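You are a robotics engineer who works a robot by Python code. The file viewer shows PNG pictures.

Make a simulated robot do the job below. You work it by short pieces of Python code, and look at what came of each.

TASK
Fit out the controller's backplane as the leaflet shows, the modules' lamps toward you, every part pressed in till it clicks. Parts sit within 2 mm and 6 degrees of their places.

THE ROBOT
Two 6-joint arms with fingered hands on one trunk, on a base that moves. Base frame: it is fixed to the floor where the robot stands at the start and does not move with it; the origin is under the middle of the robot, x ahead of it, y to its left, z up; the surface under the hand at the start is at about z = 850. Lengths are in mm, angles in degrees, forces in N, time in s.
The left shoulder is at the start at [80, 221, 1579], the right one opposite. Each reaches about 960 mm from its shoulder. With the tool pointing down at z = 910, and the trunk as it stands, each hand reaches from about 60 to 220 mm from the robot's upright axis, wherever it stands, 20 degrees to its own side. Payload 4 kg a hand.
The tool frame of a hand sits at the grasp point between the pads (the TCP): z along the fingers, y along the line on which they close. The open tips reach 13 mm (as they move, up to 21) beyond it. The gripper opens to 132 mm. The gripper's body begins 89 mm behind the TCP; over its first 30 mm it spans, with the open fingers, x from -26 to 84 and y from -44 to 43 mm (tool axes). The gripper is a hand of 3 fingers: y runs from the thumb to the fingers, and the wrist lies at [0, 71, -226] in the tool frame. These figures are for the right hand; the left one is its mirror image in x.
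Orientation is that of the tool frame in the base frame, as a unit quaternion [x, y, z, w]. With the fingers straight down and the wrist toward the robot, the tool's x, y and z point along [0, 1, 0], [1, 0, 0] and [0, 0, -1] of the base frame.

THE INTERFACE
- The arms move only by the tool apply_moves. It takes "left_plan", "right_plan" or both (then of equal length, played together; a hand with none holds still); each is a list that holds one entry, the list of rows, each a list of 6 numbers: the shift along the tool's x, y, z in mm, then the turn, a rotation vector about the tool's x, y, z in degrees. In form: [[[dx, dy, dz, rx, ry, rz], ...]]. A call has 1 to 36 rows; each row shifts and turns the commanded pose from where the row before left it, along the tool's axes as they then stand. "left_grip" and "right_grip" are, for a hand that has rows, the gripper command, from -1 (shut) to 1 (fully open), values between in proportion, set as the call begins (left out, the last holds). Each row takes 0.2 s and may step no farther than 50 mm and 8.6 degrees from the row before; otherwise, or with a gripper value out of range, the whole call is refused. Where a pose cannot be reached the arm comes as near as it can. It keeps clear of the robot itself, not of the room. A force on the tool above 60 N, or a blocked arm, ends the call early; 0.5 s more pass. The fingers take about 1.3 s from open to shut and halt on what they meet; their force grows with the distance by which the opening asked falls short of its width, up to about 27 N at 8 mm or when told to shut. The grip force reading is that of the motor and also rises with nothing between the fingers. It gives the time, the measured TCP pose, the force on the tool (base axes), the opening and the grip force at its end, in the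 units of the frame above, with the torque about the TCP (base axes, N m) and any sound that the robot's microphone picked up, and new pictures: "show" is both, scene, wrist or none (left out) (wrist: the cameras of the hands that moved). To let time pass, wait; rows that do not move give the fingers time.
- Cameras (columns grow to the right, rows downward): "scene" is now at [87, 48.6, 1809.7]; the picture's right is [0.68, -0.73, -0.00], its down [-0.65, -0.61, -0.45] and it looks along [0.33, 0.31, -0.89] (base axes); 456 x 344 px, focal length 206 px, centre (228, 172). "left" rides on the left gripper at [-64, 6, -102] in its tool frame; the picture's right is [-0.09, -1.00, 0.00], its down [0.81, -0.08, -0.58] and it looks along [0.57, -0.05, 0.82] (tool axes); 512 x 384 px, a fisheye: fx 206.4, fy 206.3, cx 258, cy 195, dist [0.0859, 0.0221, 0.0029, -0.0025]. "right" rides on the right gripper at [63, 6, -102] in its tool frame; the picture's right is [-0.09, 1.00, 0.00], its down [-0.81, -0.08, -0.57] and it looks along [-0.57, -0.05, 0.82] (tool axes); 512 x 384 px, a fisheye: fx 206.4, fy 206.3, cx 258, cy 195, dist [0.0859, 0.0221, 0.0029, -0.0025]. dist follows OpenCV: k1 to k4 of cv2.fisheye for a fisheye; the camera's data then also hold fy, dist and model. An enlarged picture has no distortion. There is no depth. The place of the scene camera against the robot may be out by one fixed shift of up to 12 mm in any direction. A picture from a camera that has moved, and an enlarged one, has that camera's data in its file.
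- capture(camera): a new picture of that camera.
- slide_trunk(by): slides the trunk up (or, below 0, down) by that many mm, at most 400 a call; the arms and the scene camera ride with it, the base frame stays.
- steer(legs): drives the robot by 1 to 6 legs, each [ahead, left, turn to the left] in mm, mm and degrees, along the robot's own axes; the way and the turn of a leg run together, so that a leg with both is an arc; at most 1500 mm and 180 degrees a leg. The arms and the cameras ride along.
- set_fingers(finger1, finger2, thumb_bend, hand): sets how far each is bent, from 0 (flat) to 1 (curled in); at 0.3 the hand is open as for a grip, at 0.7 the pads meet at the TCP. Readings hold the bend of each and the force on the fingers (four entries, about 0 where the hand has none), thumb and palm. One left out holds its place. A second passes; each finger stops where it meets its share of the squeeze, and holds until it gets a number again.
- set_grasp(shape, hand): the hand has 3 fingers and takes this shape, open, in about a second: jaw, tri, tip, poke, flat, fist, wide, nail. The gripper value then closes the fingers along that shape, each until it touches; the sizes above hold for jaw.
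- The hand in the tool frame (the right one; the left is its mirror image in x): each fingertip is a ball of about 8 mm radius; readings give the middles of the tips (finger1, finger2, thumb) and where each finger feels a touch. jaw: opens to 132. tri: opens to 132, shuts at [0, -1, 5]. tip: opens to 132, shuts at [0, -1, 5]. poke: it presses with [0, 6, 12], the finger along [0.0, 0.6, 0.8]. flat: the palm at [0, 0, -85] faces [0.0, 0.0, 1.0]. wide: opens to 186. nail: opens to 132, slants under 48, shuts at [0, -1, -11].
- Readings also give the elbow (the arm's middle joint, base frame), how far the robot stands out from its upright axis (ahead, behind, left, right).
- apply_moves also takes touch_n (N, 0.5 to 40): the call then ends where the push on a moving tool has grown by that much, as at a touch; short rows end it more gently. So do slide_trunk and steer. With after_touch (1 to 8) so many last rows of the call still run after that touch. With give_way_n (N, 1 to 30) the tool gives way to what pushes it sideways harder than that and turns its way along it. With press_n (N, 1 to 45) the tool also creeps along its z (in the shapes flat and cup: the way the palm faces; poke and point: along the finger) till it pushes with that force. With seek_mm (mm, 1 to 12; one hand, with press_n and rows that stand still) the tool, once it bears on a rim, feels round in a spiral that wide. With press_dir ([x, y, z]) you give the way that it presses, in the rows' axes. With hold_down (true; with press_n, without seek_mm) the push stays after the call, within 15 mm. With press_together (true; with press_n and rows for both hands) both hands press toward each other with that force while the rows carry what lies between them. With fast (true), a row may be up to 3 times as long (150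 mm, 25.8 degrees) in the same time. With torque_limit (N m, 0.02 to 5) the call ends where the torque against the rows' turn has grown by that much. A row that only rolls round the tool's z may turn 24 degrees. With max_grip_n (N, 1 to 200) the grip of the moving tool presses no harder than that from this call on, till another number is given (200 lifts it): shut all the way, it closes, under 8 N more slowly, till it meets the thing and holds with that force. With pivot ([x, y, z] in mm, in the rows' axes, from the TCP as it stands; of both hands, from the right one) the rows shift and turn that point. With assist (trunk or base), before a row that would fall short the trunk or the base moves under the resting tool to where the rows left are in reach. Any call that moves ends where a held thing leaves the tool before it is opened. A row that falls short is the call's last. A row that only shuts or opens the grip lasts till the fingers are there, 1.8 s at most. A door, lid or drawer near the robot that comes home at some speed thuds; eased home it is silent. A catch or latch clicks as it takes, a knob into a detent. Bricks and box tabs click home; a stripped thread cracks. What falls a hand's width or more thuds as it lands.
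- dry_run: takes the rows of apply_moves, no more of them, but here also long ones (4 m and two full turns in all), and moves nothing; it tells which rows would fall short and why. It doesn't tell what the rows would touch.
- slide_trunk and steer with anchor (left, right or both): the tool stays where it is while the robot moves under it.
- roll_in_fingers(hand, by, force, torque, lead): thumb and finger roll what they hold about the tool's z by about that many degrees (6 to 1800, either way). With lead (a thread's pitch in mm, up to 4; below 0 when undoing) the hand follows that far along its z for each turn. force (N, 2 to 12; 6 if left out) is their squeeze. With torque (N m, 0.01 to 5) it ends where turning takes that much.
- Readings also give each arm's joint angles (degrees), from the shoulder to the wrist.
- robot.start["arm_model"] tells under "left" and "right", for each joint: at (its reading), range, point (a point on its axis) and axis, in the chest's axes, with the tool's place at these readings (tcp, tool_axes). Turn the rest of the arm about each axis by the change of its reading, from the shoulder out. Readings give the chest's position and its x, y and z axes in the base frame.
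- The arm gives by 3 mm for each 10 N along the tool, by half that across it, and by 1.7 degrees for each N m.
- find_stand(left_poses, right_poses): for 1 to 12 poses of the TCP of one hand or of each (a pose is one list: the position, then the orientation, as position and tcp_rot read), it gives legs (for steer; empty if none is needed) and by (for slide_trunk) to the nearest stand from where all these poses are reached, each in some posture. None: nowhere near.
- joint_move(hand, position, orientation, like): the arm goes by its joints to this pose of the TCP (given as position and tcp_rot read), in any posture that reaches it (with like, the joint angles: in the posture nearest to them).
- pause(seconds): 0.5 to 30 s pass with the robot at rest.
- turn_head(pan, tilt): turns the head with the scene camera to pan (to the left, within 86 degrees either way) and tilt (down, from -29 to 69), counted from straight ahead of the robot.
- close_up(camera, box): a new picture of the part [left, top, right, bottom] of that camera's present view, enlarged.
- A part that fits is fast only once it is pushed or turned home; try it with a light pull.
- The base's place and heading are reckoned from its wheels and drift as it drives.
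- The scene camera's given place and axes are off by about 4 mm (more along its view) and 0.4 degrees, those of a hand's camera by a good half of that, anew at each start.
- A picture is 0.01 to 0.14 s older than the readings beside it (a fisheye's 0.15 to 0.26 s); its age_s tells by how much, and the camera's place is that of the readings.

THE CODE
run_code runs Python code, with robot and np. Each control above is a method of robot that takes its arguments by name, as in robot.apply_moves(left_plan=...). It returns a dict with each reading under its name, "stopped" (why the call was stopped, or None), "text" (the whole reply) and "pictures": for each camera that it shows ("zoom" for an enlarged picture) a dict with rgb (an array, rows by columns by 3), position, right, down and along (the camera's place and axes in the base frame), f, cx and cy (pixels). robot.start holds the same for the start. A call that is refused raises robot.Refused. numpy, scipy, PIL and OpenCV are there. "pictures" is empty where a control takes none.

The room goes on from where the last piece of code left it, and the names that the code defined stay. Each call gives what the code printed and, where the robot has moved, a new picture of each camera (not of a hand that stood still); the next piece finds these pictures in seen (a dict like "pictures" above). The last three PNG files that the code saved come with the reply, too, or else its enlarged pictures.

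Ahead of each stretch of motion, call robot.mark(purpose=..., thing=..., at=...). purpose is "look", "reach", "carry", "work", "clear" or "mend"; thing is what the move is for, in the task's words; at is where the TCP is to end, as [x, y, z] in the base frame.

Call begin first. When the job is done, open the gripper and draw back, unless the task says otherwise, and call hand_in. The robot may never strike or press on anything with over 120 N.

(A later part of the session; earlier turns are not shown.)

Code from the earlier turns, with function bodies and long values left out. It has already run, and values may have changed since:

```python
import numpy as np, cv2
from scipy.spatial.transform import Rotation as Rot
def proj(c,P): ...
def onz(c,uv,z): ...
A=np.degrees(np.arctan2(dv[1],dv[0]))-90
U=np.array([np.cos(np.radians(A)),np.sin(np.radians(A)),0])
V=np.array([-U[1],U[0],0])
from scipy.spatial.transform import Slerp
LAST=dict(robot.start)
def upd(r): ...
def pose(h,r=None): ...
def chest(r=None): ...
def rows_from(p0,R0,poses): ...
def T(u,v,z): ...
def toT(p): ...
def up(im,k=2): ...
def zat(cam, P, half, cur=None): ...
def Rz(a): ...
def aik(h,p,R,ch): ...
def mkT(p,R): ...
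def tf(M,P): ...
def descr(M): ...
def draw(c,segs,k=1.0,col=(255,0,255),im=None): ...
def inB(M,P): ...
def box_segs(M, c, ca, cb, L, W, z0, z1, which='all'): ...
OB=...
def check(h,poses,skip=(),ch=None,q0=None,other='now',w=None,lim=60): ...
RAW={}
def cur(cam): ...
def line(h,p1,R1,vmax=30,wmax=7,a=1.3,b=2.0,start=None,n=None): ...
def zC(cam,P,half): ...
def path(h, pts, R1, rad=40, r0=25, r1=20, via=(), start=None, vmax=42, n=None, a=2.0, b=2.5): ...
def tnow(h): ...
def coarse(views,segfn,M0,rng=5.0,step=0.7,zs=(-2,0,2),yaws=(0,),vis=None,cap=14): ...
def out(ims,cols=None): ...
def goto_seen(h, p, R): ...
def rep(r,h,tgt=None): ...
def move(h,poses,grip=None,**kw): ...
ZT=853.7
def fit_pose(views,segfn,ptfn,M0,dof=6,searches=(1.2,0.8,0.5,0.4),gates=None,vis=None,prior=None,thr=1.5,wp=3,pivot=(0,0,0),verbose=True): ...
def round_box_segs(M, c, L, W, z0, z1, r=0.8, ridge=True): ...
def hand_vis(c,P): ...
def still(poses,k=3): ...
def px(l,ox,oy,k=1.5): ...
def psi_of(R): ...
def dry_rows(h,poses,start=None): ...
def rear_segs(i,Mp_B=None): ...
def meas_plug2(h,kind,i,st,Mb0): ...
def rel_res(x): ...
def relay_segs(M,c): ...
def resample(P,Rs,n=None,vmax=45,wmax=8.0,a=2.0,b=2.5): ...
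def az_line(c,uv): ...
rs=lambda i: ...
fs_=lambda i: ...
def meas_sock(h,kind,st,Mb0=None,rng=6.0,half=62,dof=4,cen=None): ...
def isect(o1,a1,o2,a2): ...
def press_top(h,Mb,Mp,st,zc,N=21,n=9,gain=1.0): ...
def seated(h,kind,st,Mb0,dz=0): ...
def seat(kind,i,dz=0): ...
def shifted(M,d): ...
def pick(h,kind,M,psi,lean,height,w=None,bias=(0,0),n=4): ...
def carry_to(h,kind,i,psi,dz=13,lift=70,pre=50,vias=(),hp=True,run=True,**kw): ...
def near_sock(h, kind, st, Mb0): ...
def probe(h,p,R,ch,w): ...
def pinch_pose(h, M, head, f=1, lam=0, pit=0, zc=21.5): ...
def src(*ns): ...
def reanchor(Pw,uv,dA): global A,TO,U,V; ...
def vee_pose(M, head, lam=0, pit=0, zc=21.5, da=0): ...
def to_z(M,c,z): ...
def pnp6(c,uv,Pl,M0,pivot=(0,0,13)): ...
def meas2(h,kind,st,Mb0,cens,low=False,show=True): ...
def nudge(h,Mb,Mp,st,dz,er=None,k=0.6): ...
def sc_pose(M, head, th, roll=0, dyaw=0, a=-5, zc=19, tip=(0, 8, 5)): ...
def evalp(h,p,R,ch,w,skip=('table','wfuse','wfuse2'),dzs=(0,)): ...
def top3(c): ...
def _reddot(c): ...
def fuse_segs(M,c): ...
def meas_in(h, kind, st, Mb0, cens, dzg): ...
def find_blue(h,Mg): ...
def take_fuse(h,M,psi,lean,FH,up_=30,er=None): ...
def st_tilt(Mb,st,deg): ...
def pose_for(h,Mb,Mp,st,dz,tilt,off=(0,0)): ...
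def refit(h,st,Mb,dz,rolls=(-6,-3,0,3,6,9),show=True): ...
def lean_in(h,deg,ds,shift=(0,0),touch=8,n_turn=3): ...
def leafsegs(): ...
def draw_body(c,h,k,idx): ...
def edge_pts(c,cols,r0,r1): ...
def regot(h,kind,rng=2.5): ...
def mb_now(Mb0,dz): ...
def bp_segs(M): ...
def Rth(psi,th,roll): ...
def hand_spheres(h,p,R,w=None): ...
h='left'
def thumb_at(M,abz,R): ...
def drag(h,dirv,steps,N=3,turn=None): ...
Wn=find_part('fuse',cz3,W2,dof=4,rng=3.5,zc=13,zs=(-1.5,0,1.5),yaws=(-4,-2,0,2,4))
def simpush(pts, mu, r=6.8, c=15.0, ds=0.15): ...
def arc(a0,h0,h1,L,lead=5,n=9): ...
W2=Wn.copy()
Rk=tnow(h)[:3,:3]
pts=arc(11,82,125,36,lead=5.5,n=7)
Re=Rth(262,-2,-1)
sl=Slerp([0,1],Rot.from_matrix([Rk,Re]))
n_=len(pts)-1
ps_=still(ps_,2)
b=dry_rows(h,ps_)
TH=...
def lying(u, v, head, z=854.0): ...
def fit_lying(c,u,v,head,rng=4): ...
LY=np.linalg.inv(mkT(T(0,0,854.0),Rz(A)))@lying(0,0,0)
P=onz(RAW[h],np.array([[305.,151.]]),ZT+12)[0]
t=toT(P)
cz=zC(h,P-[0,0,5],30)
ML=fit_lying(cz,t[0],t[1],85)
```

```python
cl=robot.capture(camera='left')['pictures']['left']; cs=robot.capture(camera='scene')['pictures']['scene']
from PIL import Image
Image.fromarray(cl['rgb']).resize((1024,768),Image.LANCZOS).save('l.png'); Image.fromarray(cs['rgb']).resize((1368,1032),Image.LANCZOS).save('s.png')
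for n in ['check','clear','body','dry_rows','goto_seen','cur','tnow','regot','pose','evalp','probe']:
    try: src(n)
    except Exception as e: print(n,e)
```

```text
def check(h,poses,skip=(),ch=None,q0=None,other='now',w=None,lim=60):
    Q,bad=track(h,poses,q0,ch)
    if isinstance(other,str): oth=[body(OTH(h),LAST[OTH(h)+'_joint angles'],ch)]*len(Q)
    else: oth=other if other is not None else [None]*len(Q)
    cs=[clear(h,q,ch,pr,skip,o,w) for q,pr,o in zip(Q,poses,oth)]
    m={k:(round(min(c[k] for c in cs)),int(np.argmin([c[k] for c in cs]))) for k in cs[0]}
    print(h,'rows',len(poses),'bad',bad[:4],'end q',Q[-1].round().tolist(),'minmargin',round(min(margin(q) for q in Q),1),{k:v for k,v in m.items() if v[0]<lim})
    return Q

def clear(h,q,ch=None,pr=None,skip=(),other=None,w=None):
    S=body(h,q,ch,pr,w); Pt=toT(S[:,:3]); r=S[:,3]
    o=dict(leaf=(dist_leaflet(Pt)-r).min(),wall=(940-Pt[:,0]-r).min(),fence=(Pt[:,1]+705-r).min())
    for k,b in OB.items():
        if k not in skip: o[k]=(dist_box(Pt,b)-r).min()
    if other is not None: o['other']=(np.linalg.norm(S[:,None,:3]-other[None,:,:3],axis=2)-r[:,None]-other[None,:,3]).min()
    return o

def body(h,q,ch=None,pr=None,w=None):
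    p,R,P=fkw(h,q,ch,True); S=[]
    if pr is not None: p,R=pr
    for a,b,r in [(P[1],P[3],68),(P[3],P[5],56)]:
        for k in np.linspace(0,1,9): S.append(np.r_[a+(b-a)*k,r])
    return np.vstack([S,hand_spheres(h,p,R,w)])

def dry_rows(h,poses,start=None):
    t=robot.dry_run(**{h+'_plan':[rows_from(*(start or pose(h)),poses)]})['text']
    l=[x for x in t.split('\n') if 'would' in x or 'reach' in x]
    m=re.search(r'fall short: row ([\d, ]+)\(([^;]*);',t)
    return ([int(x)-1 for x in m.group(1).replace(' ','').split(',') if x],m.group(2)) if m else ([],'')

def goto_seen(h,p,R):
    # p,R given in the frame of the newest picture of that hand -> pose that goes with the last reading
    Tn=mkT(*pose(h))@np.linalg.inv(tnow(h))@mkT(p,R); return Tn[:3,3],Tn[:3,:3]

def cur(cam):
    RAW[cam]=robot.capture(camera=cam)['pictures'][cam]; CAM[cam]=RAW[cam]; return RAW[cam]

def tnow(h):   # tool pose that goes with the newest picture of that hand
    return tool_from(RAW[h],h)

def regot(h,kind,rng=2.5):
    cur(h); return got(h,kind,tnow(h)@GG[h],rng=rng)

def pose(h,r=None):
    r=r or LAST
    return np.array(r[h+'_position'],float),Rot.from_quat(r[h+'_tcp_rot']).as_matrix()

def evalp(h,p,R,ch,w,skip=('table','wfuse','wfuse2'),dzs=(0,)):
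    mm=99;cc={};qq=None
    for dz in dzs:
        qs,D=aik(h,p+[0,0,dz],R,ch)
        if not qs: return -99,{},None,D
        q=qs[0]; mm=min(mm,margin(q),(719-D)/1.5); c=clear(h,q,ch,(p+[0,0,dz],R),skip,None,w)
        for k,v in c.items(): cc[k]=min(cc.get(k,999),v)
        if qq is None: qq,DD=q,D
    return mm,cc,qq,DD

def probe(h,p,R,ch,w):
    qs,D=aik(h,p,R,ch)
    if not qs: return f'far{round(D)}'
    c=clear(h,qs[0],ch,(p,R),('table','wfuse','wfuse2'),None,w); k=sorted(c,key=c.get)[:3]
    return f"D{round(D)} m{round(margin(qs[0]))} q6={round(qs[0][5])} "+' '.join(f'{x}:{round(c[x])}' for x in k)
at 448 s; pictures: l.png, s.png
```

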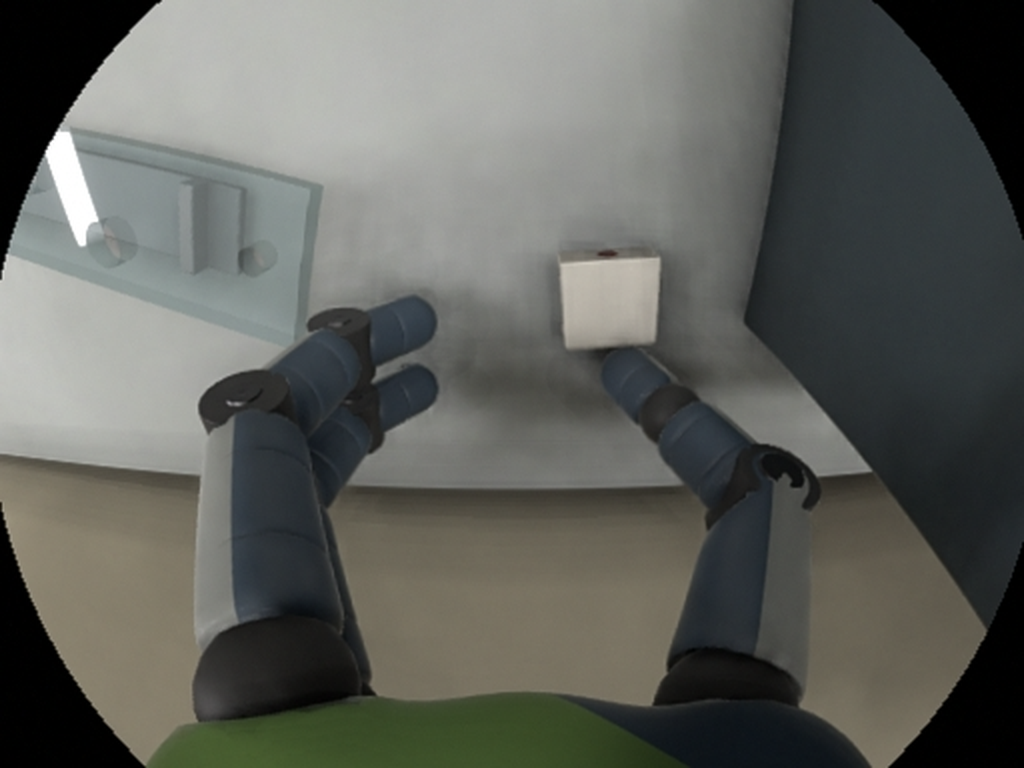

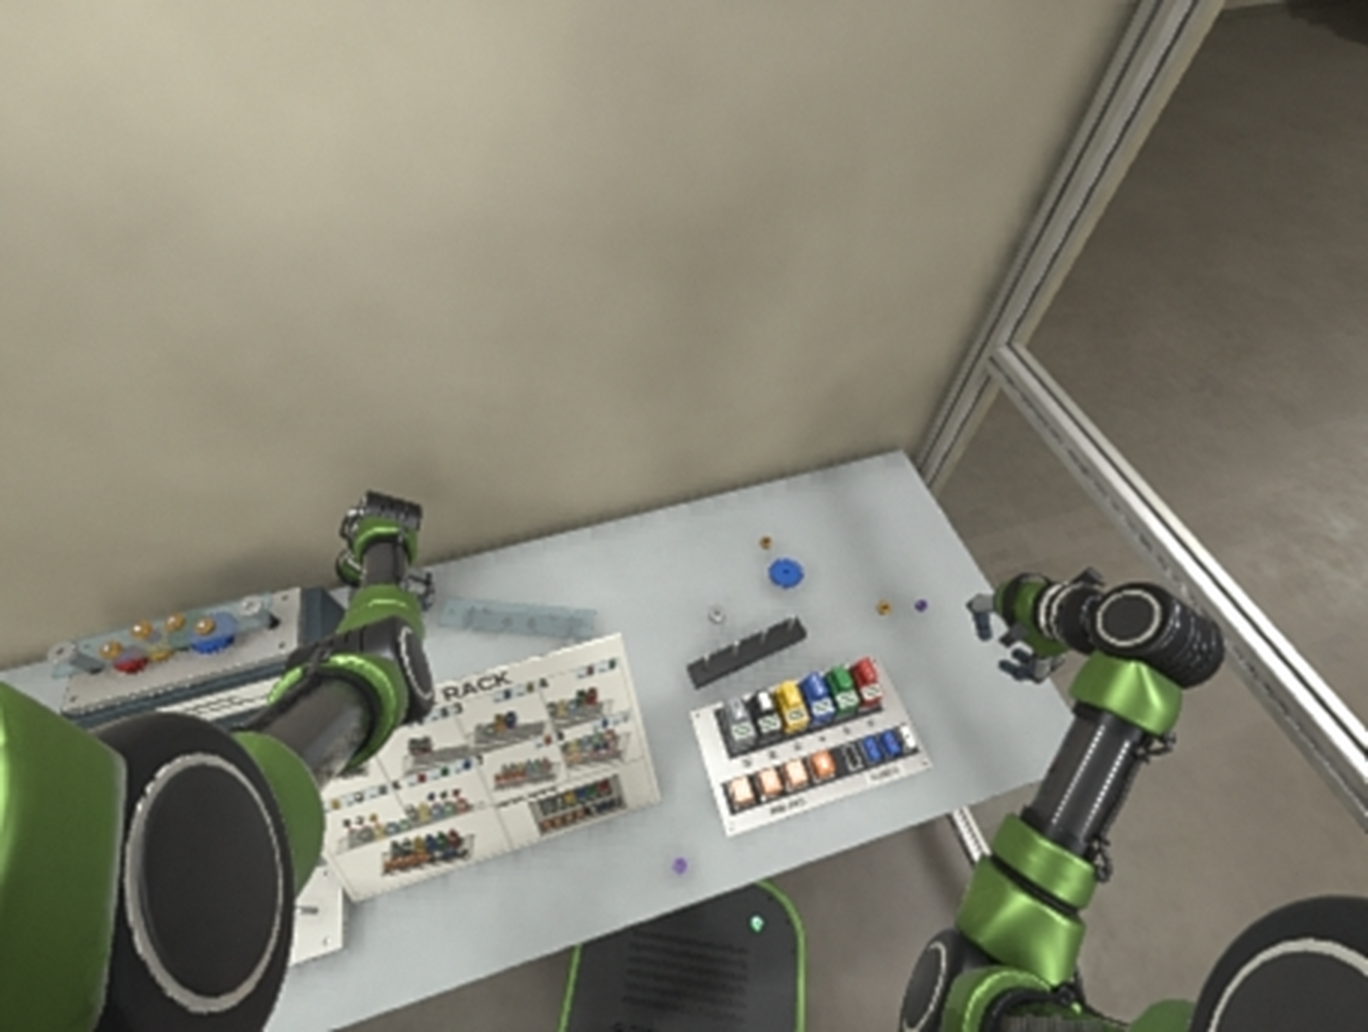

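```python
h='left'
print({k:np.round(v,0).tolist() if not isinstance(v,dict) else v for k,v in OB.items() if k in ('box','box2','glass','wfuse2','wfuse','table')}); print(list(OB))
ch=chest() if callable(chest) else chest
for (u,v) in [(840,363),(850,345),(860,340),(872,338),(865,330)]:
    for psi in (255,265,273):
        for th,roll in [(0,0),(0,-5),(5,0),(-5,0)]:
            R=Rth(psi,th,roll); p=T(u,v,854+7+4.5)
            print((u,v),psi,th,roll,probe(h,p,R,ch,40))
```

```text
{'table': [618.0, 168.0, 0.0, 625.0, 1635.0, 854.0], 'wfuse2': [882.0, 364.0, 79.0, 28.0, 12.0, 880.0], 'glass': [769, 156, 68, 260, 50, 870]}
['pins', 'plate', 'gear', 'post1', 'post2', 'gplate', 'gp1', 'gp2', 'gears', 'sample', 'sample2', 'table', 'sample1', 'cab', 'm0', 'mf0', 'm1', 'mf1', 'm3', 'mf3', 'm2', 'mf2', 'm4', 'mf4', 'm5', 'mf5', 'wfuse2', 'p2', 'p1', 'p0', 'p4', 'p3', 'p5', 'r3', 'r2', 'r1', 'r0', 'f3', 'f2', 'f1', 'glass']
(840, 363) 255 0 0 D689 m42 q6=-60 sample:-10 leaf:-1 sample1:4
(840, 363) 255 0 -5 D702 m36 q6=-62 sample:-6 sample1:8 leaf:23
(840, 363) 255 5 0 D689 m41 q6=-61 sample:-11 leaf:-7 sample1:7
(840, 363) 255 -5 0 D691 m43 q6=-59 sample:-11 sample1:2 leaf:6
(840, 363) 265 0 0 D697 m40 q6=-65 sample:-17 sample1:-1 leaf:14
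(840, 363) 265 0 -5 D712 m28 q6=-66 sample:-14 sample1:1 wall:29
(840, 363) 265 5 0 D699 m38 q6=-66 sample:-13 sample1:3 leaf:13
(840, 363) 265 -5 0 D697 m40 q6=-64 sample:-18 sample1:-4 leaf:17
(840, 363) 273 0 0 D704 m35 q6=-69 sample:-17 sample1:-1 sample2:22
(840, 363) 273 0 -5 D719 m18 q6=-67 sample:-17 sample1:-1 wall:19
(840, 363) 273 5 0 D708 m32 q6=-70 sample:-13 sample1:3 sample2:25
(840, 363) 273 -5 0 D702 m36 q6=-68 sample:-21 sample1:-5 sample2:19
(850, 345) 255 0 0 D694 m41 q6=-61 sample:7 leaf:10 sample1:25
(850, 345) 255 0 -5 D708 m32 q6=-62 sample:11 sample1:28 glass:29
(850, 345) 255 5 0 D694 m41 q6=-61 leaf:5 sample:10 glass:25
(850, 345) 255 -5 0 D696 m40 q6=-60 sample:5 leaf:16 sample1:22
(850, 345) 265 0 0 D703 m36 q6=-66 sample:2 sample1:19 leaf:25
(850, 345) 265 0 -5 D718 m21 q6=-65 sample:4 wall:19 sample1:21
(850, 345) 265 5 0 D705 m34 q6=-67 sample:6 sample1:23 glass:25
(850, 345) 265 -5 0 D702 m36 q6=-64 sample:-2 sample1:16 leaf:26
(850, 345) 273 0 0 D710 m30 q6=-69 sample:1 sample1:17 glass:28
(850, 345) 273 0 -5 far725
(850, 345) 273 5 0 D715 m26 q6=-70 sample:5 sample1:22 glass:25
(850, 345) 273 -5 0 D707 m32 q6=-68 sample:-3 sample1:13 wall:29
(860, 340) 255 0 0 D701 m37 q6=-60 sample:18 leaf:21 glass:27
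(860, 340) 255 0 -5 D715 m25 q6=-60 wall:21 sample:21 glass:28
(860, 340) 255 5 0 D701 m37 q6=-61 leaf:17 sample:20 glass:25
(860, 340) 255 -5 0 D703 m36 q6=-59 sample:16 leaf:28 glass:30
(860, 340) 265 0 0 D710 m30 q6=-64 sample:11 glass:27 wall:28
(860, 340) 265 0 -5 far725
(860, 340) 265 5 0 D712 m28 q6=-65 sample:14 glass:24 wall:30
(860, 340) 265 -5 0 D709 m31 q6=-63 sample:8 sample1:25 wall:26
(860, 340) 273 0 0 D717 m22 q6=-67 sample:7 wall:18 sample1:25
(860, 340) 273 0 -5 far732
(860, 340) 273 5 0 far722
(860, 340) 273 -5 0 D714 m26 q6=-66 sample:4 wall:19 sample1:21
(872, 338) 255 0 0 D710 m30 q6=-58 wall:27 sample:29 glass:30
(872, 338) 255 0 -5 far724
(872, 338) 255 5 0 D710 m30 q6=-59 glass:27 wall:30 sample:30
(872, 338) 255 -5 0 D711 m29 q6=-57 wall:23 sample:25 glass:33
(872, 338) 265 0 0 D719 m20 q6=-61 wall:16 sample:21 glass:29
(872, 338) 265 0 -5 far734
(872, 338) 265 5 0 far721
(872, 338) 265 -5 0 D718 m21 q6=-60 wall:14 sample:19 glass:32
(872, 338) 273 0 0 far726
(872, 338) 273 0 -5 far741
(872, 338) 273 5 0 far730
(872, 338) 273 -5 0 far723
(865, 330) 255 0 0 D704 m35 q6=-60 glass:21 leaf:27 sample:28
(865, 330) 255 0 -5 D718 m20 q6=-59 wall:16 glass:21 sample:32
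(865, 330) 255 5 0 D705 m35 q6=-61 glass:18 leaf:24 sample:31
(865, 330) 255 -5 0 D706 m34 q6=-59 glass:24 sample:26 wall:30
(865, 330) 265 0 0 D713 m27 q6=-64 glass:20 sample:22 wall:23
(865, 330) 265 0 -5 far728
(865, 330) 265 5 0 D716 m24 q6=-65 glass:17 wall:25 sample:25
(865, 330) 265 -5 0 D712 m28 q6=-63 sample:19 wall:21 glass:23
(865, 330) 273 0 0 D720 m16 q6=-65 wall:13 sample:18 glass:21
(865, 330) 273 0 -5 far736
(865, 330) 273 5 0 far725
(865, 330) 273 -5 0 D717 m22 q6=-65 wall:14 sample:15 glass:24
at 448 s; pictures: none, as the robot has not moved
```

```python
h='left'; c=cur(h)
ML=fit_lying(c,840.4,362.8,93.5); descr(ML) if callable(descr) else None
print(toT(ML[:3,3]), np.degrees(np.arctan2(ML[1,0],ML[0,0]))-A)
p0,R0=pose(h); print(toT(p0),psi_of(R0), R0.round(3), LAST['left_fingertips'])
Tn=tnow(h); print('thumb',toT(tf(Tn,TH)))
for (u,v) in [(840,363),(850,351),(860,339)]:
  for psi in (262,255):
    for th,roll in [(-6,0),(-6,-4),(-6,-8),(-3,-4)]:
        R=Rth(psi,th,roll); p=T(u,v,854+18.5)-R@TH
        print((u,v),psi,th,roll,probe(h,p,R,ch,50))
```

```text
fit [(43, 0)] med 0.06 inl 0.73
[845.5 364.9 849.2] 93.54714309091534
[858.9 336.3 871.5] 261.9676085271277 [[ 0.9  0.5  0. ]
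 [ 0.5 -0.9 -0. ]
 [-0.   0.  -1. ]] [[-11.8, 32.7, 5.4], [11.1, 31.9, 4.8], [-0.1, -33.9, 4.0]]
thumb [862.4 369.9 865.2]
(840, 363) 262 -6 0 D679 m42 q6=-69 leaf:0 sample:9 glass:13
(840, 363) 262 -6 -4 D691 m43 q6=-70 sample:10 glass:14 leaf:17
(840, 363) 262 -6 -8 D704 m35 q6=-71 sample:10 glass:14 wall:20
(840, 363) 262 -3 -4 D692 m43 q6=-70 sample:12 glass:13 leaf:16
(840, 363) 255 -6 0 D672 m40 q6=-65 leaf:-10 sample:10 glass:13
(840, 363) 255 -6 -4 D684 m43 q6=-67 leaf:8 sample:11 glass:14
(840, 363) 255 -6 -8 D696 m40 q6=-69 sample:12 glass:14 leaf:25
(840, 363) 255 -3 -4 D683 m42 q6=-67 leaf:4 glass:13 sample:13
(850, 351) 262 -6 0 D685 m43 q6=-69 glass:6 leaf:10 sample:21
(850, 351) 262 -6 -4 D698 m39 q6=-70 glass:6 sample:22 wall:27
(850, 351) 262 -6 -8 D711 m29 q6=-70 glass:7 wall:10 sample:24
(850, 351) 262 -3 -4 D698 m39 q6=-70 glass:6 sample:25 leaf:27
(850, 351) 255 -6 0 D678 m41 q6=-66 leaf:0 glass:6 sample:22
(850, 351) 255 -6 -4 D690 m44 q6=-67 glass:6 leaf:16 sample:24
(850, 351) 255 -6 -8 D703 m36 q6=-68 glass:7 wall:20 sample:26
(850, 351) 255 -3 -4 D690 m44 q6=-67 glass:6 leaf:13 sample:26
(860, 339) 262 -6 0 D692 m43 q6=-68 glass:-1 leaf:19 wall:33
(860, 339) 262 -6 -4 D704 m35 q6=-69 glass:0 wall:17 sample:37
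(860, 339) 262 -6 -8 D718 m21 q6=-67 wall:0 glass:0 sample:38
(860, 339) 262 -3 -4 D705 m34 q6=-69 glass:-2 wall:19 sample:39
(860, 339) 255 -6 0 D685 m43 q6=-65 glass:-1 leaf:10 sample:37
(860, 339) 255 -6 -4 D697 m40 q6=-67 glass:0 wall:27 leaf:27
(860, 339) 255 -6 -8 D710 m30 q6=-67 glass:0 wall:10 sample:41
(860, 339) 255 -3 -4 D697 m40 q6=-67 glass:-2 leaf:24 wall:30
at 448 s; pictures: none, as the robot has not moved
```

```python
z=robot.close_up(camera='left',box=[260,105,350,190])['pictures']['zoom']
print(z['rgb'].shape, z['f'],z['cx'],z['cy']); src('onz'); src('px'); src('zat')
Image.fromarray(z['rgb']).resize((z['rgb'].shape[1]*2,z['rgb'].shape[0]*2),Image.LANCZOS).save('z.png')
```

```text
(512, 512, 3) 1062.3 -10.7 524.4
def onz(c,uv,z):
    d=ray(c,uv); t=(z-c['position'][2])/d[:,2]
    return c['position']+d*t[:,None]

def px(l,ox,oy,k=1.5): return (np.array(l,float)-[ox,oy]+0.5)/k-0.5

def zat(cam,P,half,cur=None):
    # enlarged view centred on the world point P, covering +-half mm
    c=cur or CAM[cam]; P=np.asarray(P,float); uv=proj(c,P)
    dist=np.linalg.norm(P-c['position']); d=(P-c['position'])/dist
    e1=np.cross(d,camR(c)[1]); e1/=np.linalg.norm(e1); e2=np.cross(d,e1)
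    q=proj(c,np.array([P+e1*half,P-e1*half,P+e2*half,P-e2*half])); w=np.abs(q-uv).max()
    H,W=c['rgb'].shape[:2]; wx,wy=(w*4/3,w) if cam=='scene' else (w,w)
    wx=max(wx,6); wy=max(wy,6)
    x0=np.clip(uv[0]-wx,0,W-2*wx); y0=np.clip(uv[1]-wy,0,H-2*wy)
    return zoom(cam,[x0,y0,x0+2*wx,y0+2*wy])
at 448 s; pictures: z.png
```

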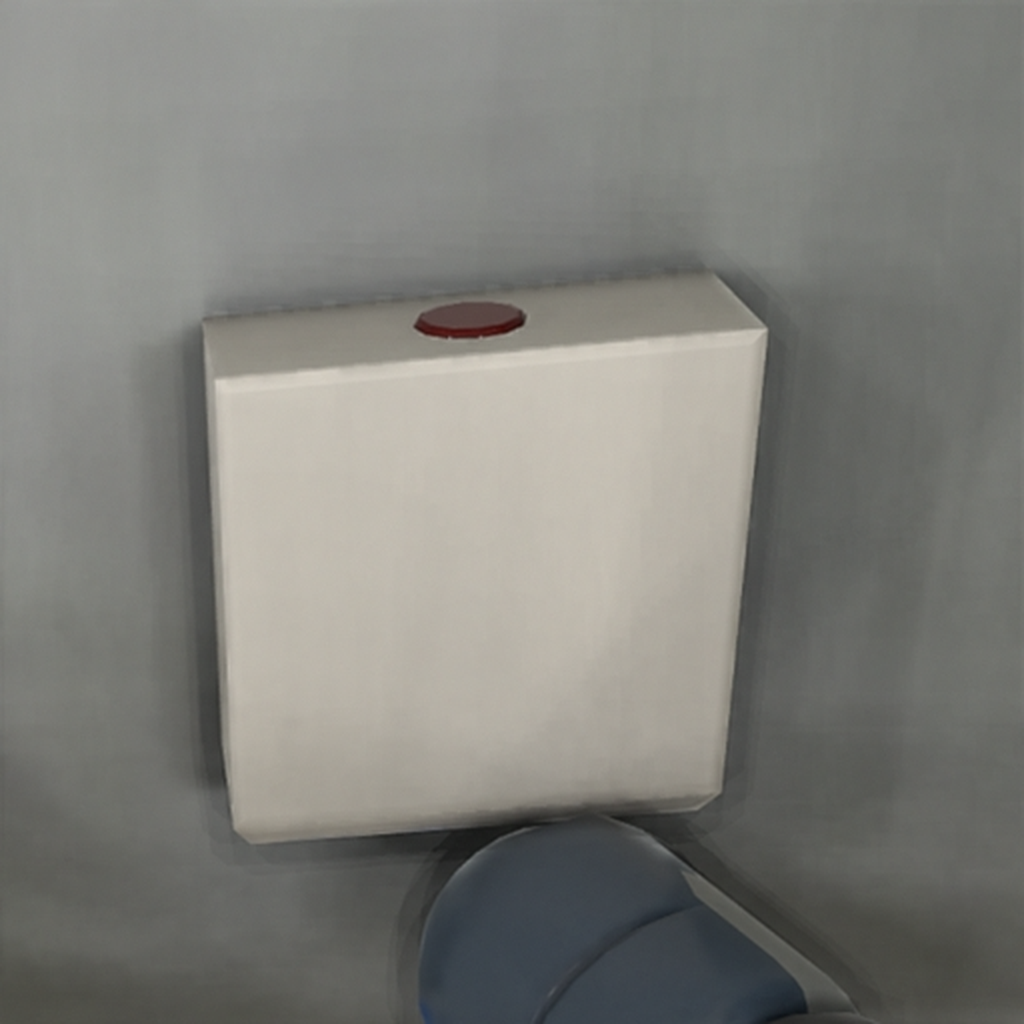

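```python
pts=px([[215,379],[768,328],[722,794],[232,828],[251,844],[700,809]],0,0,2); low=px([[202,320],[714,273]],0,0,2)
for zt in (851,853,854,855):
    P=toT(onz(z,pts,zt+12)); L=toT(onz(z,low,zt))
    print(zt,P[:,:2].round(1).tolist(),L[:,:2].round(1).tolist(),'len',np.linalg.norm(P[0]-P[1]).round(1),np.linalg.norm(P[2]-P[3]).round(1),np.linalg.norm(L[0]-L[1]).round(1),'h',np.linalg.norm(P[0]-P[3]).round(1))
```

```text
851 [[829.8, 349.9], [828.2, 377.8], [854.7, 379.4], [856.1, 351.3], [857.2, 352.4], [855.6, 378.3]] [[830.1, 349.8], [828.5, 378.1]] len 28.0 28.1 28.3 h 26.4
853 [[829.2, 349.7], [827.6, 377.1], [853.6, 378.7], [855.1, 351.1], [856.1, 352.2], [854.5, 377.6]] [[829.5, 349.7], [828.0, 377.5]] len 27.4 27.6 27.9 h 25.9
854 [[828.9, 349.7], [827.3, 376.8], [853.1, 378.4], [854.5, 351.1], [855.6, 352.2], [854.0, 377.3]] [[829.2, 349.6], [827.7, 377.2]] len 27.2 27.4 27.6 h 25.7
855 [[828.6, 349.6], [827.0, 376.5], [852.6, 378.1], [854.0, 351.0], [855.0, 352.1], [853.5, 377.0]] [[829.0, 349.6], [827.5, 376.9]] len 26.9 27.1 27.4 h 25.4
at 448 s; pictures: none, as the robot has not moved
```

```python
h='left'; c=cur(h)
ML=mkT(T(842,364.3,853),Rz(A+93.3))
R1=Rth(266,-5,-4)
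pa,Ra=thumb_at(ML,[0,0,12+6.5+5.5],R1); pb,Rb=thumb_at(ML,[0,0,12+6.5-2.5],R1)
p0,R0=pose(h)
ps=path(h,[p0+[0,0,14]+1.0*U,pa],Ra,rad=6,r0=10,r1=2,vmax=10)
ps2=[(pa+(pb-pa)*k,Ra) for k in (0.3,0.55,0.78,1.0)]
for p,R in ps+ps2: print(toT(p+R@TH).round(1),end=' ')
Q=check(h,ps+ps2,skip=('table','wfuse2'),w=50); print(dry_rows(h,ps+ps2))
```

```text
[863.8 369.7 870. ] [862.5 369.3 878.1] [852.1 366.6 878.8] [845.4 364.8 878.1] [843.1 364.1 878. ] [843.1 364.1 875.6] [843.1 364.1 873.6] [843.1 364.1 871.8] [843.1 364.1 870. ] left rows 9 bad [] end q [31.0, 29.0, 0.0, 40.0, -37.0, -71.0, -88.0] minmargin 36.7 {'leaf': (25, 4), 'wall': (26, 2), 'sample': (8, 3), 'sample2': (50, 4), 'sample1': (25, 3), 'glass': (16, 8)}
([], '')
at 448 s; pictures: scene
```

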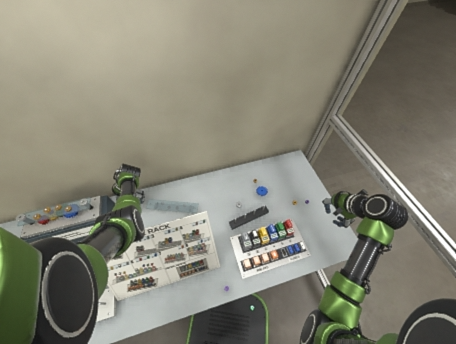

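```python
robot.mark(purpose='mend',thing='white fuse lying on its side',at=[float(x) for x in pb.round(0)])
r=move(h,ps+ps2,touch_n=1.5)
c=cur(h); Tn=tnow(h); print('thumb',toT(tf(Tn,TH)), r[h+'_finger forces'], r.get(h+'_touch'))
```

```text
left t=450.5 stop=stopped in row 9 (left hand): the force on the tool changed by as much as was asked; the c uvz=[839.5, 331.3, 879.7] F=[0.6, -0.1, 0.7] w=49.7 q=[31, 27, 0, 45, -37, -72, -89] chest=1572.6 err=[-1.9, 0.5, 2.8]
thumb [840.6 364.4 873.2] [0.1, 0.1, 0.1, 0.0, 1.0, 0.1] [None, None, [5.1, -37.3, 15.2]]
at 451 s; pictures: scene, left
```

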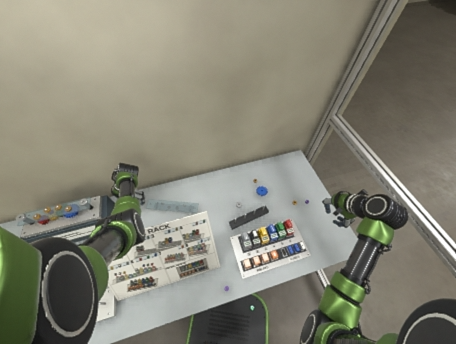

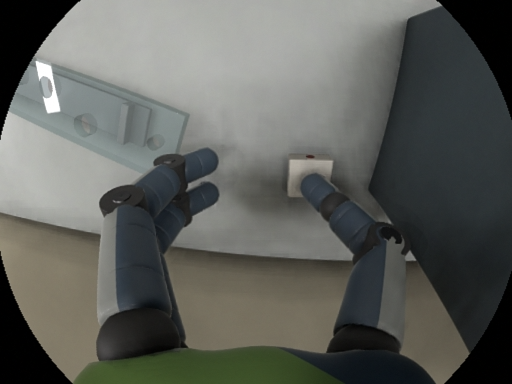

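```python
p0,R0=pose(h); t0=p0+R0@TH; d=17*U-23*V
ks=np.cumsum([1,2,3,3.5,3.5,3.5,3,2,1.]); ks/=ks[-1]
ps=[]
for k in ks:
    R=Rz(-10*k)@R0; ps.append((t0+d*k-R@TH,R))
Q=check(h,ps,skip=('table','wfuse2'),w=50); b=dry_rows(h,ps); print(b); assert not b[0]
robot.mark(purpose='mend',thing='white fuse: slide it clear of the sample box',at=[float(x) for x in ps[-1][0].round(0)])
r=upd(robot.apply_moves(left_plan=[rows_from(p0,R0,ps)],press_n=3,press_dir=[float(x) for x in R0.T@np.array([0,0,-1.])])); rep(r,h,ps[-1])
c=cur(h); Tn=tnow(h); print('thumb',toT(tf(Tn,TH)), r[h+'_finger forces'], r.get(h+'_touch'))
z=zat(h,tf(Tn,TH)-[0,0,8],28); Image.fromarray(z['rgb']).resize((1024,1024),Image.LANCZOS).save('z.png')
```

```text
left rows 9 bad [] end q [28.0, 28.0, 0.0, 43.0, -38.0, -67.0, -94.0] minmargin 40.5 {'leaf': (24, 2), 'wall': (29, 8), 'sample': (10, 0), 'sample2': (49, 0), 'sample1': (26, 0), 'glass': (1, 8)}
([], '')
left t=453.0 stop=None uvz=[849.9, 308.3, 878.5] F=[-0.9, -0.4, 3.6] w=49.7 q=[29, 27, 0, 44, -38, -68, -95] chest=1571.9 err=[-0.8, -0.8, -1.2]
thumb [857.7 339.9 871.1] [0.0, 0.0, 0.1, 0.0, 3.9, 0.0] [None, None, [5.0, -36.9, 14.4]]
at 453 s; pictures: scene, left, z.png
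```

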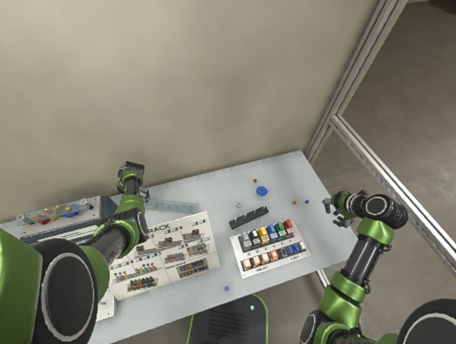

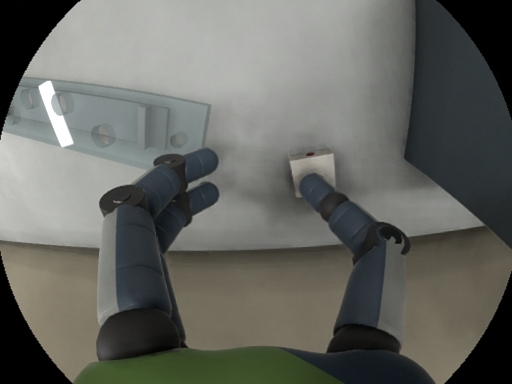

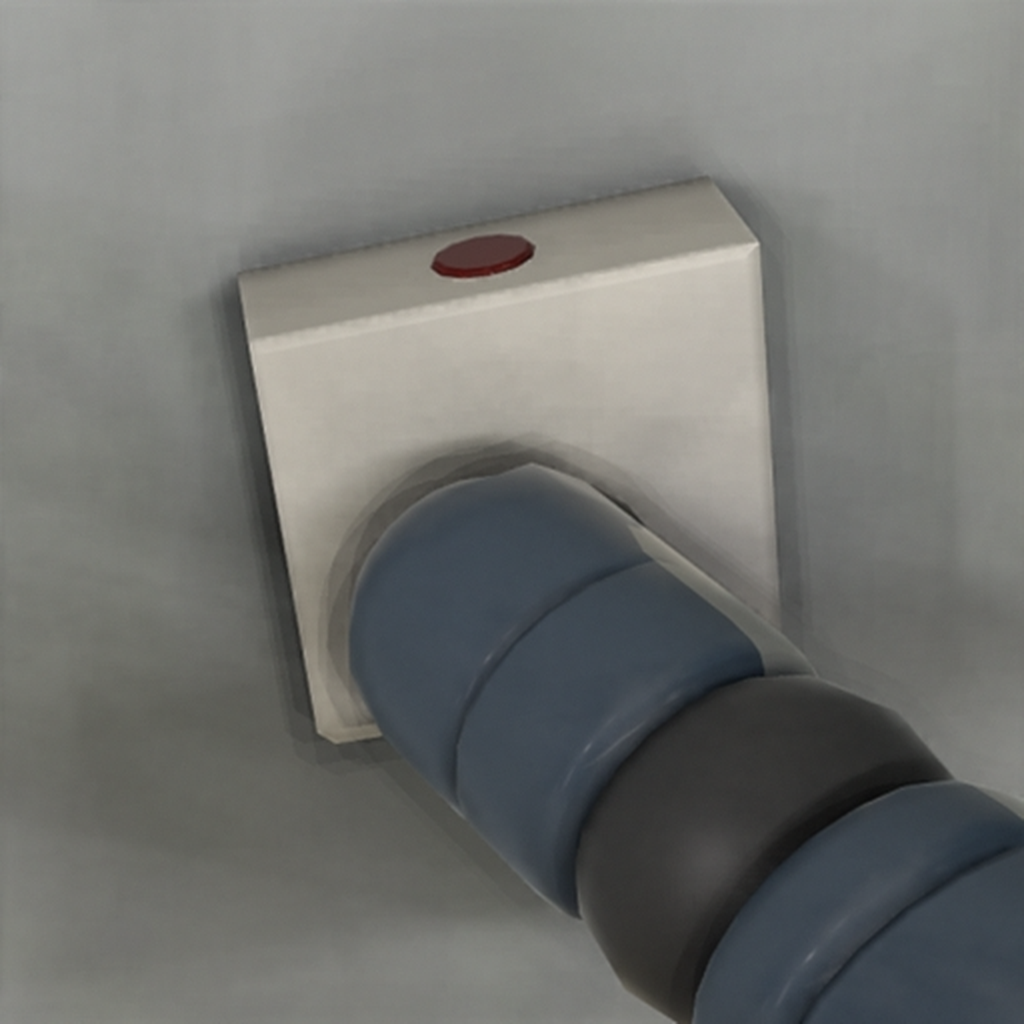

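```python
pts=px([[250,341],[760,242],[316,733]],0,0,2); low=px([[238,274],[710,177]],0,0,2)
for zt in (851,852,853,854):
    P=toT(onz(z,pts,zt+12)); L=toT(onz(z,low,zt)); d=P[1]-P[0]; hd=np.degrees(np.arctan2(d[1],d[0]))
    cen=(P[0]+P[1])/2+np.array([np.sin(np.radians(hd)),-np.cos(np.radians(hd)),0])*13
    print(zt,P[:,:2].round(1).tolist(),L[:,:2].round(1).tolist(),'len',np.linalg.norm(d).round(1),np.linalg.norm(L[0]-L[1]).round(1),'h',np.linalg.norm(P[0]-P[2]).round(1),'head',round(hd,1),cen.round(1))
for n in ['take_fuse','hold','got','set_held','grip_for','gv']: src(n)
```

```text
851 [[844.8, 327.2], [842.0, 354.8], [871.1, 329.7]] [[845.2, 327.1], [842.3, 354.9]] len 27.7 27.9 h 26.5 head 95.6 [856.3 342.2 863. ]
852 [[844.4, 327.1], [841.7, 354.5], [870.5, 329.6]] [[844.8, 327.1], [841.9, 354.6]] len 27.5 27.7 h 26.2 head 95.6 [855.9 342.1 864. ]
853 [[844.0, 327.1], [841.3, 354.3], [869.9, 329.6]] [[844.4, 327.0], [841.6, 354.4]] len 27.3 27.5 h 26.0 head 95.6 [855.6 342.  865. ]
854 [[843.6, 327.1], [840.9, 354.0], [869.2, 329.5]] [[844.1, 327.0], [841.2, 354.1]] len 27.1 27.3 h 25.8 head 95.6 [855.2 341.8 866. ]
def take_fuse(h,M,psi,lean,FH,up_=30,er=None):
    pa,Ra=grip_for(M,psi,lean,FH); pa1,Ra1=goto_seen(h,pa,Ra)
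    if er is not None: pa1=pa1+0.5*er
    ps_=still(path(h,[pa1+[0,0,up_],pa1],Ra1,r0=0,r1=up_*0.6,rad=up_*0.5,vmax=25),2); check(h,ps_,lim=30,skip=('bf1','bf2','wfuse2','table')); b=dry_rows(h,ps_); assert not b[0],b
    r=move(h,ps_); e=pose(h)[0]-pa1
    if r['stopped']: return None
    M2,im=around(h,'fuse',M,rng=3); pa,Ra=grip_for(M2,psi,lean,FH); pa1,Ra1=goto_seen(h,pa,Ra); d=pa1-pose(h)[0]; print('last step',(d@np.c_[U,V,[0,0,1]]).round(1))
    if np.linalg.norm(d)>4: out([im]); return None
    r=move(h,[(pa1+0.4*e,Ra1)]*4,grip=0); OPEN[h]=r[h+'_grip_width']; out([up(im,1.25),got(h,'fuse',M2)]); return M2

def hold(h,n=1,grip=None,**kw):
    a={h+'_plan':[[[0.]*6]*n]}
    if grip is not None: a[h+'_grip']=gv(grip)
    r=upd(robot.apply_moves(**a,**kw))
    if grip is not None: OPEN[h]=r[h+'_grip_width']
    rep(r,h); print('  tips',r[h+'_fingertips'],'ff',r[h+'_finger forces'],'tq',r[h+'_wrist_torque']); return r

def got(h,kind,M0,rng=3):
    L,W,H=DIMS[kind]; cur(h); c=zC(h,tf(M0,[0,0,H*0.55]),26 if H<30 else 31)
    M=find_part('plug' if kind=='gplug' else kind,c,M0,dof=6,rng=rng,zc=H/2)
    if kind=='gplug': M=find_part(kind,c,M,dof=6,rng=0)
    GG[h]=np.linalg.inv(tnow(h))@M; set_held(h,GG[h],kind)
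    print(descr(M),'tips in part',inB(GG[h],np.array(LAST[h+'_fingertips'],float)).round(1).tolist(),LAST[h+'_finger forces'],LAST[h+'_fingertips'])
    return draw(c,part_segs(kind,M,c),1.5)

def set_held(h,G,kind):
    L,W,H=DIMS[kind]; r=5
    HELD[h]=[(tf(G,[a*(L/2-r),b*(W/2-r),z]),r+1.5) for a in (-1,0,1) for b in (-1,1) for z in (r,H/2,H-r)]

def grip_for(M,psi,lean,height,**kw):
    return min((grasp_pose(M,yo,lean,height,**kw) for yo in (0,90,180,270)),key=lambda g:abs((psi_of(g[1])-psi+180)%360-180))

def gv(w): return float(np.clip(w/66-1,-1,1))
at 453 s; pictures: none, as the robot has not moved
```

```python
ML=mkT(T(855.9,342.1,852.0),Rz(A+95.6))
for psi in (268,271,275.6):
    for th,roll in [(-1,0),(-1,2),(-1,4),(1,2)]:
        R=Rth(psi,th,roll); p=tf(ML,[0,0,8.3])-R@np.array([0,-0.5,4.7]); print(psi,th,roll,probe(h,p,R,ch,38))
print(OB['sample'],OB['sample1'],OB['sample2']); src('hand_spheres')
```

```text
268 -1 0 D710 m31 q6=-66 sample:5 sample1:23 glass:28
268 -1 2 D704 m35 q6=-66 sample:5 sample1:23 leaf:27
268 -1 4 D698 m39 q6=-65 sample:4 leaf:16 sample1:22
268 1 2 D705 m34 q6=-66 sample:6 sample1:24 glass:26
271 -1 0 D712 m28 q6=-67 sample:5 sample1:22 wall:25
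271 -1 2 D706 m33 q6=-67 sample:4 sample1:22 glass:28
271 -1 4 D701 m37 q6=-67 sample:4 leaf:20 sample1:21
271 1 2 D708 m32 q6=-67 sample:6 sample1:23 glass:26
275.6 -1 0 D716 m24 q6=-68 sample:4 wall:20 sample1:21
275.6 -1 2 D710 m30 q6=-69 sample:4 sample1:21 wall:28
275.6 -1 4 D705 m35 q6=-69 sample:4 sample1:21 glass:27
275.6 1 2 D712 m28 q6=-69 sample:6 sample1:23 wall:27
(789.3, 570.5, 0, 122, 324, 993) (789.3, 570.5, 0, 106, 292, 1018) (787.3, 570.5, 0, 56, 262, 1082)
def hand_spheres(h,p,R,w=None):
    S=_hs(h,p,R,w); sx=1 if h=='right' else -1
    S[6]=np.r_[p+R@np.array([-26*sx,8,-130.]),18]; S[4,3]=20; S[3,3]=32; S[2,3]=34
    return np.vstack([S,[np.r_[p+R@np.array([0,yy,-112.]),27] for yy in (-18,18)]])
at 453 s; pictures: none, as the robot has not moved
```

```python
c=cur(h)
Rg=Rth(272,-0.5,1.5); pg=tf(ML,[0,0,8.3])-Rg@np.array([0,-0.5,4.7])
pa,Ra=goto_seen(h,pg,Rg); p0,R0=pose(h)
ps=path(h,[p0+[0,0,8],np.r_[pa[:2],p0[2]+8],pa+[0,0,2.5]],Ra,rad=7,r0=6,r1=14,vmax=10); ps=still(ps,1)
TH40=np.array([0,-28.9,4.3])
for p,R in ps: print(inB(ML,(p+R@TH40)[None])[0].round(1),end=' ')
Q=check(h,ps,skip=('table','wfuse2'),w=40); b=dry_rows(h,ps); print(b); assert not b[0]
robot.mark(purpose='reach',thing='white fuse',at=[float(x) for x in pa.round(0)])
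r=move(h,ps,grip=40,touch_n=2)
c=cur(h); Tn=tnow(h); print(toT(Tn[:3,3]),r[h+'_fingertips'], r[h+'_finger forces'], r.get(h+'_touch'))
z=zat(h,tf(ML,[0,0,8]),42); Image.fromarray(z['rgb']).resize((1024,1024),Image.LANCZOS).save('z.png')
```

```text
[-6.   0.3 23.4] [ 0.4 -0.5 27.8] [ 9.7 -0.9 28.7] [18.8 -1.  29.3] [27.2 -1.3 27.8] [29.4 -1.5 19.4] [29.4 -1.5 13.7] [29.4 -1.5 11.6] [29.4 -1.5 11.6] left rows 9 bad [] end q [30.0, 31.0, 0.0, 35.0, -43.0, -68.0, -75.0] minmargin 32.6 {'leaf': (21, 1), 'wall': (30, 1), 'sample': (3, 6), 'sample2': (47, 6), 'sample1': (20, 6), 'glass': (6, 0)}
([], '')
left t=455.9 stop=None uvz=[855.4, 344.7, 867.5] F=[0.3, -0.1, 0.8] w=39.4 q=[31, 30, 0, 36, -43, -69, -77] chest=1571.9 err=[0.0, 2.0, -0.7]
[855.2 342.6 865.9] [[-11.8, 27.3, 4.5], [11.7, 27.9, 4.5], [0.2, -28.9, 3.6]] [0.1, 0.1, 0.1, 0.0, 0.0, 0.0] None
at 456 s; pictures: scene, left, z.png
```

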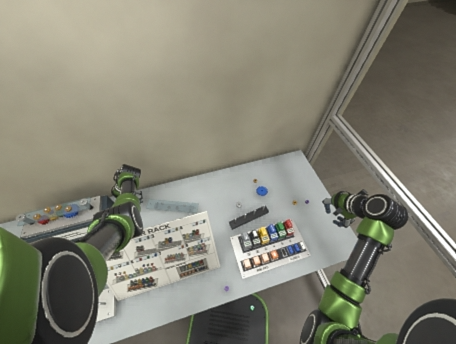

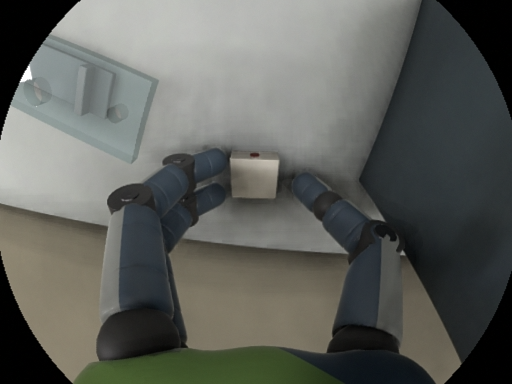

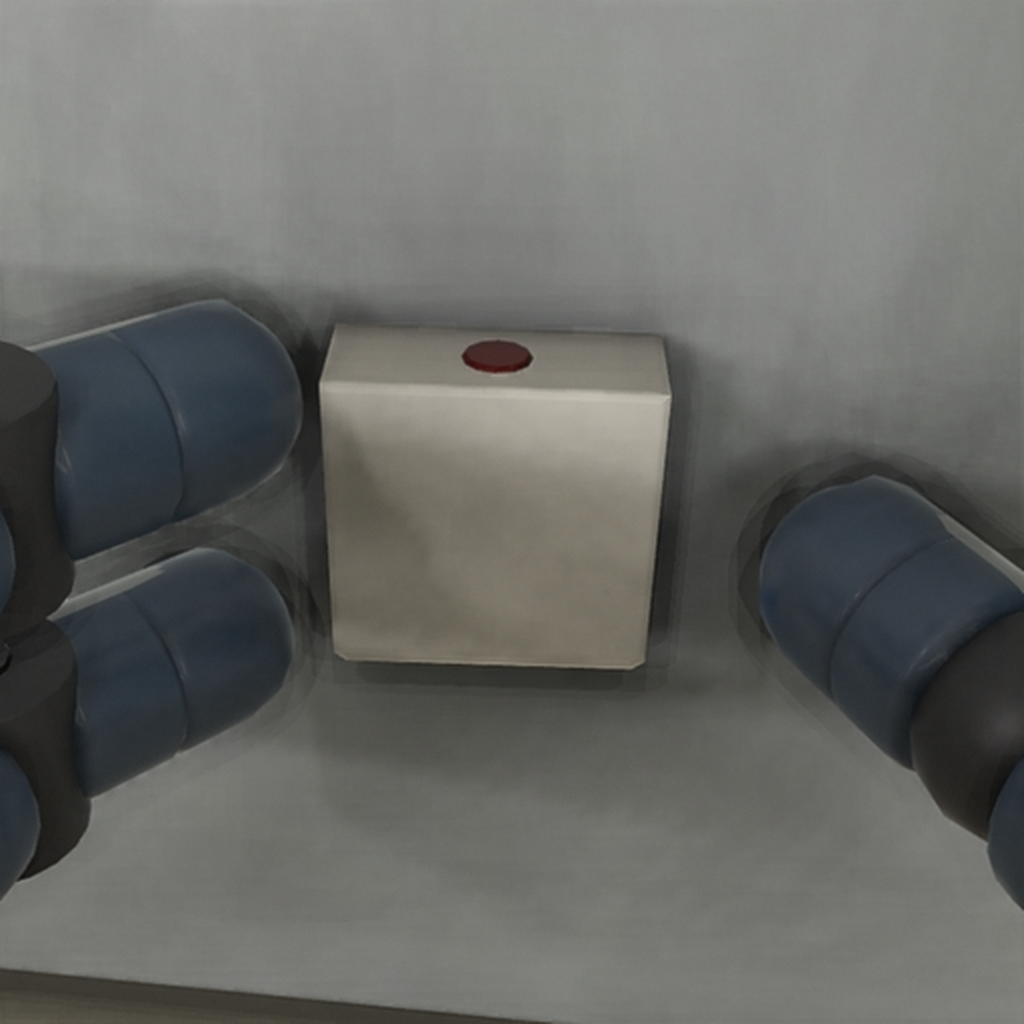

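```python
pts=px([[320,380],[671,395],[645,661],[333,652]],0,0,2); low=px([[336,324],[664,335]],0,0,2)
for zt in (850,851,852,853):
    P=toT(onz(z,pts,zt+12)); L=toT(onz(z,low,zt)); d=P[1]-P[0]; hd=np.degrees(np.arctan2(d[1],d[0]))
    cen=P.mean(0)
    Mx=mkT(T(cen[0],cen[1],zt),Rz(A+hd))
    print(zt,'len',np.linalg.norm(d).round(1),np.linalg.norm(L[0]-L[1]).round(1),'h',np.linalg.norm(P[0]-P[3]).round(1),'head',round(hd,1),cen.round(1),'tips',inB(Mx,tf(Tn,np.array(LAST[h+'_fingertips'],float))).round(1).tolist())
tp=tf(Tn,np.array(LAST[h+'_fingertips'],float)); print((proj(z,tp)*2).round(0))
```

```text
850 len 27.8 28.2 h 26.8 head 94.9 [855.4 340.3 862. ] tips [[-24.4, 13.2, 11.5], [-26.2, -10.2, 11.9], [31.1, -1.8, 12.0]]
851 len 27.6 28.0 h 26.5 head 94.9 [854.8 340.2 863. ] tips [[-24.4, 12.6, 10.5], [-26.3, -10.8, 10.9], [31.1, -2.4, 11.0]]
852 len 27.3 27.8 h 26.3 head 94.9 [854.2 340.2 864. ] tips [[-24.4, 12.0, 9.5], [-26.3, -11.4, 9.9], [31.1, -3.0, 10.0]]
853 len 27.0 27.5 h 26.0 head 94.9 [853.6 340.2 865. ] tips [[-24.4, 11.4, 8.5], [-26.3, -12.0, 8.9], [31.1, -3.6, 9.0]]
[[190. 372.]
 [192. 615.]
 [854. 562.]]
at 456 s; pictures: none, as the robot has not moved
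```

```python
zt=851.5; P=toT(onz(z,pts,zt+12)); cen=P.mean(0); Mx=mkT(T(cen[0],cen[1],zt),Rz(A+94.9))
Rg=Rz(4.0)@Tn[:3,:3]; pg=tf(Mx,[0,1.2,8.3])-Rg@np.array([0,-0.6,4.2])
print(inB(Mx,tf(mkT(pg,Rg),np.array(LAST[h+'_fingertips'],float))).round(1).tolist())
pa,Ra=goto_seen(h,pg,Rg); p0,R0=pose(h); print((pa-p0)@np.c_[U,V,[0,0,1]])
ps=still(line(h,pa,Ra,n=2),1); check(h,ps,skip=('table','wfuse2'),w=40); b=dry_rows(h,ps); assert not b[0],b
r=move(h,ps,touch_n=3)
c=cur(h); Tn=tnow(h); print(toT(Tn[:3,3]),r[h+'_fingertips'], r[h+'_finger forces'], r.get(h+'_touch'))
z=zat(h,tf(Mx,[0,0,8]),42); Image.fromarray(z['rgb']).resize((1024,1024),Image.LANCZOS).save('z.png')
```

```text
[[-28.1, 12.5, 8.1], [-28.3, -11.0, 8.5], [28.3, 1.5, 8.6]]
[-1.9 -3.  -1.9]
left rows 3 bad [] end q [30.0, 33.0, 0.0, 30.0, -43.0, -69.0, -71.0] minmargin 28.2 {'leaf': (44, 0), 'wall': (25, 1), 'sample': (3, 0), 'sample2': (45, 1), 'sample1': (20, 0), 'glass': (27, 1)}
left t=456.7 stop=None uvz=[852.9, 340.6, 865.5] F=[0.1, 0.0, -0.3] w=39.4 q=[30, 31, 0, 34, -42, -71, -72] chest=1571.9 err=[-0.6, -1.1, -0.1]
[854.7 338.7 863.9] [[-11.8, 27.3, 4.5], [11.7, 27.9, 4.5], [0.2, -28.9, 3.6]] [0.1, 0.0, 0.1, 0.0, 0.6, 0.0] [None, None, [-4.9, -30.8, 14.9]]
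at 457 s; pictures: scene, left, z.png
```

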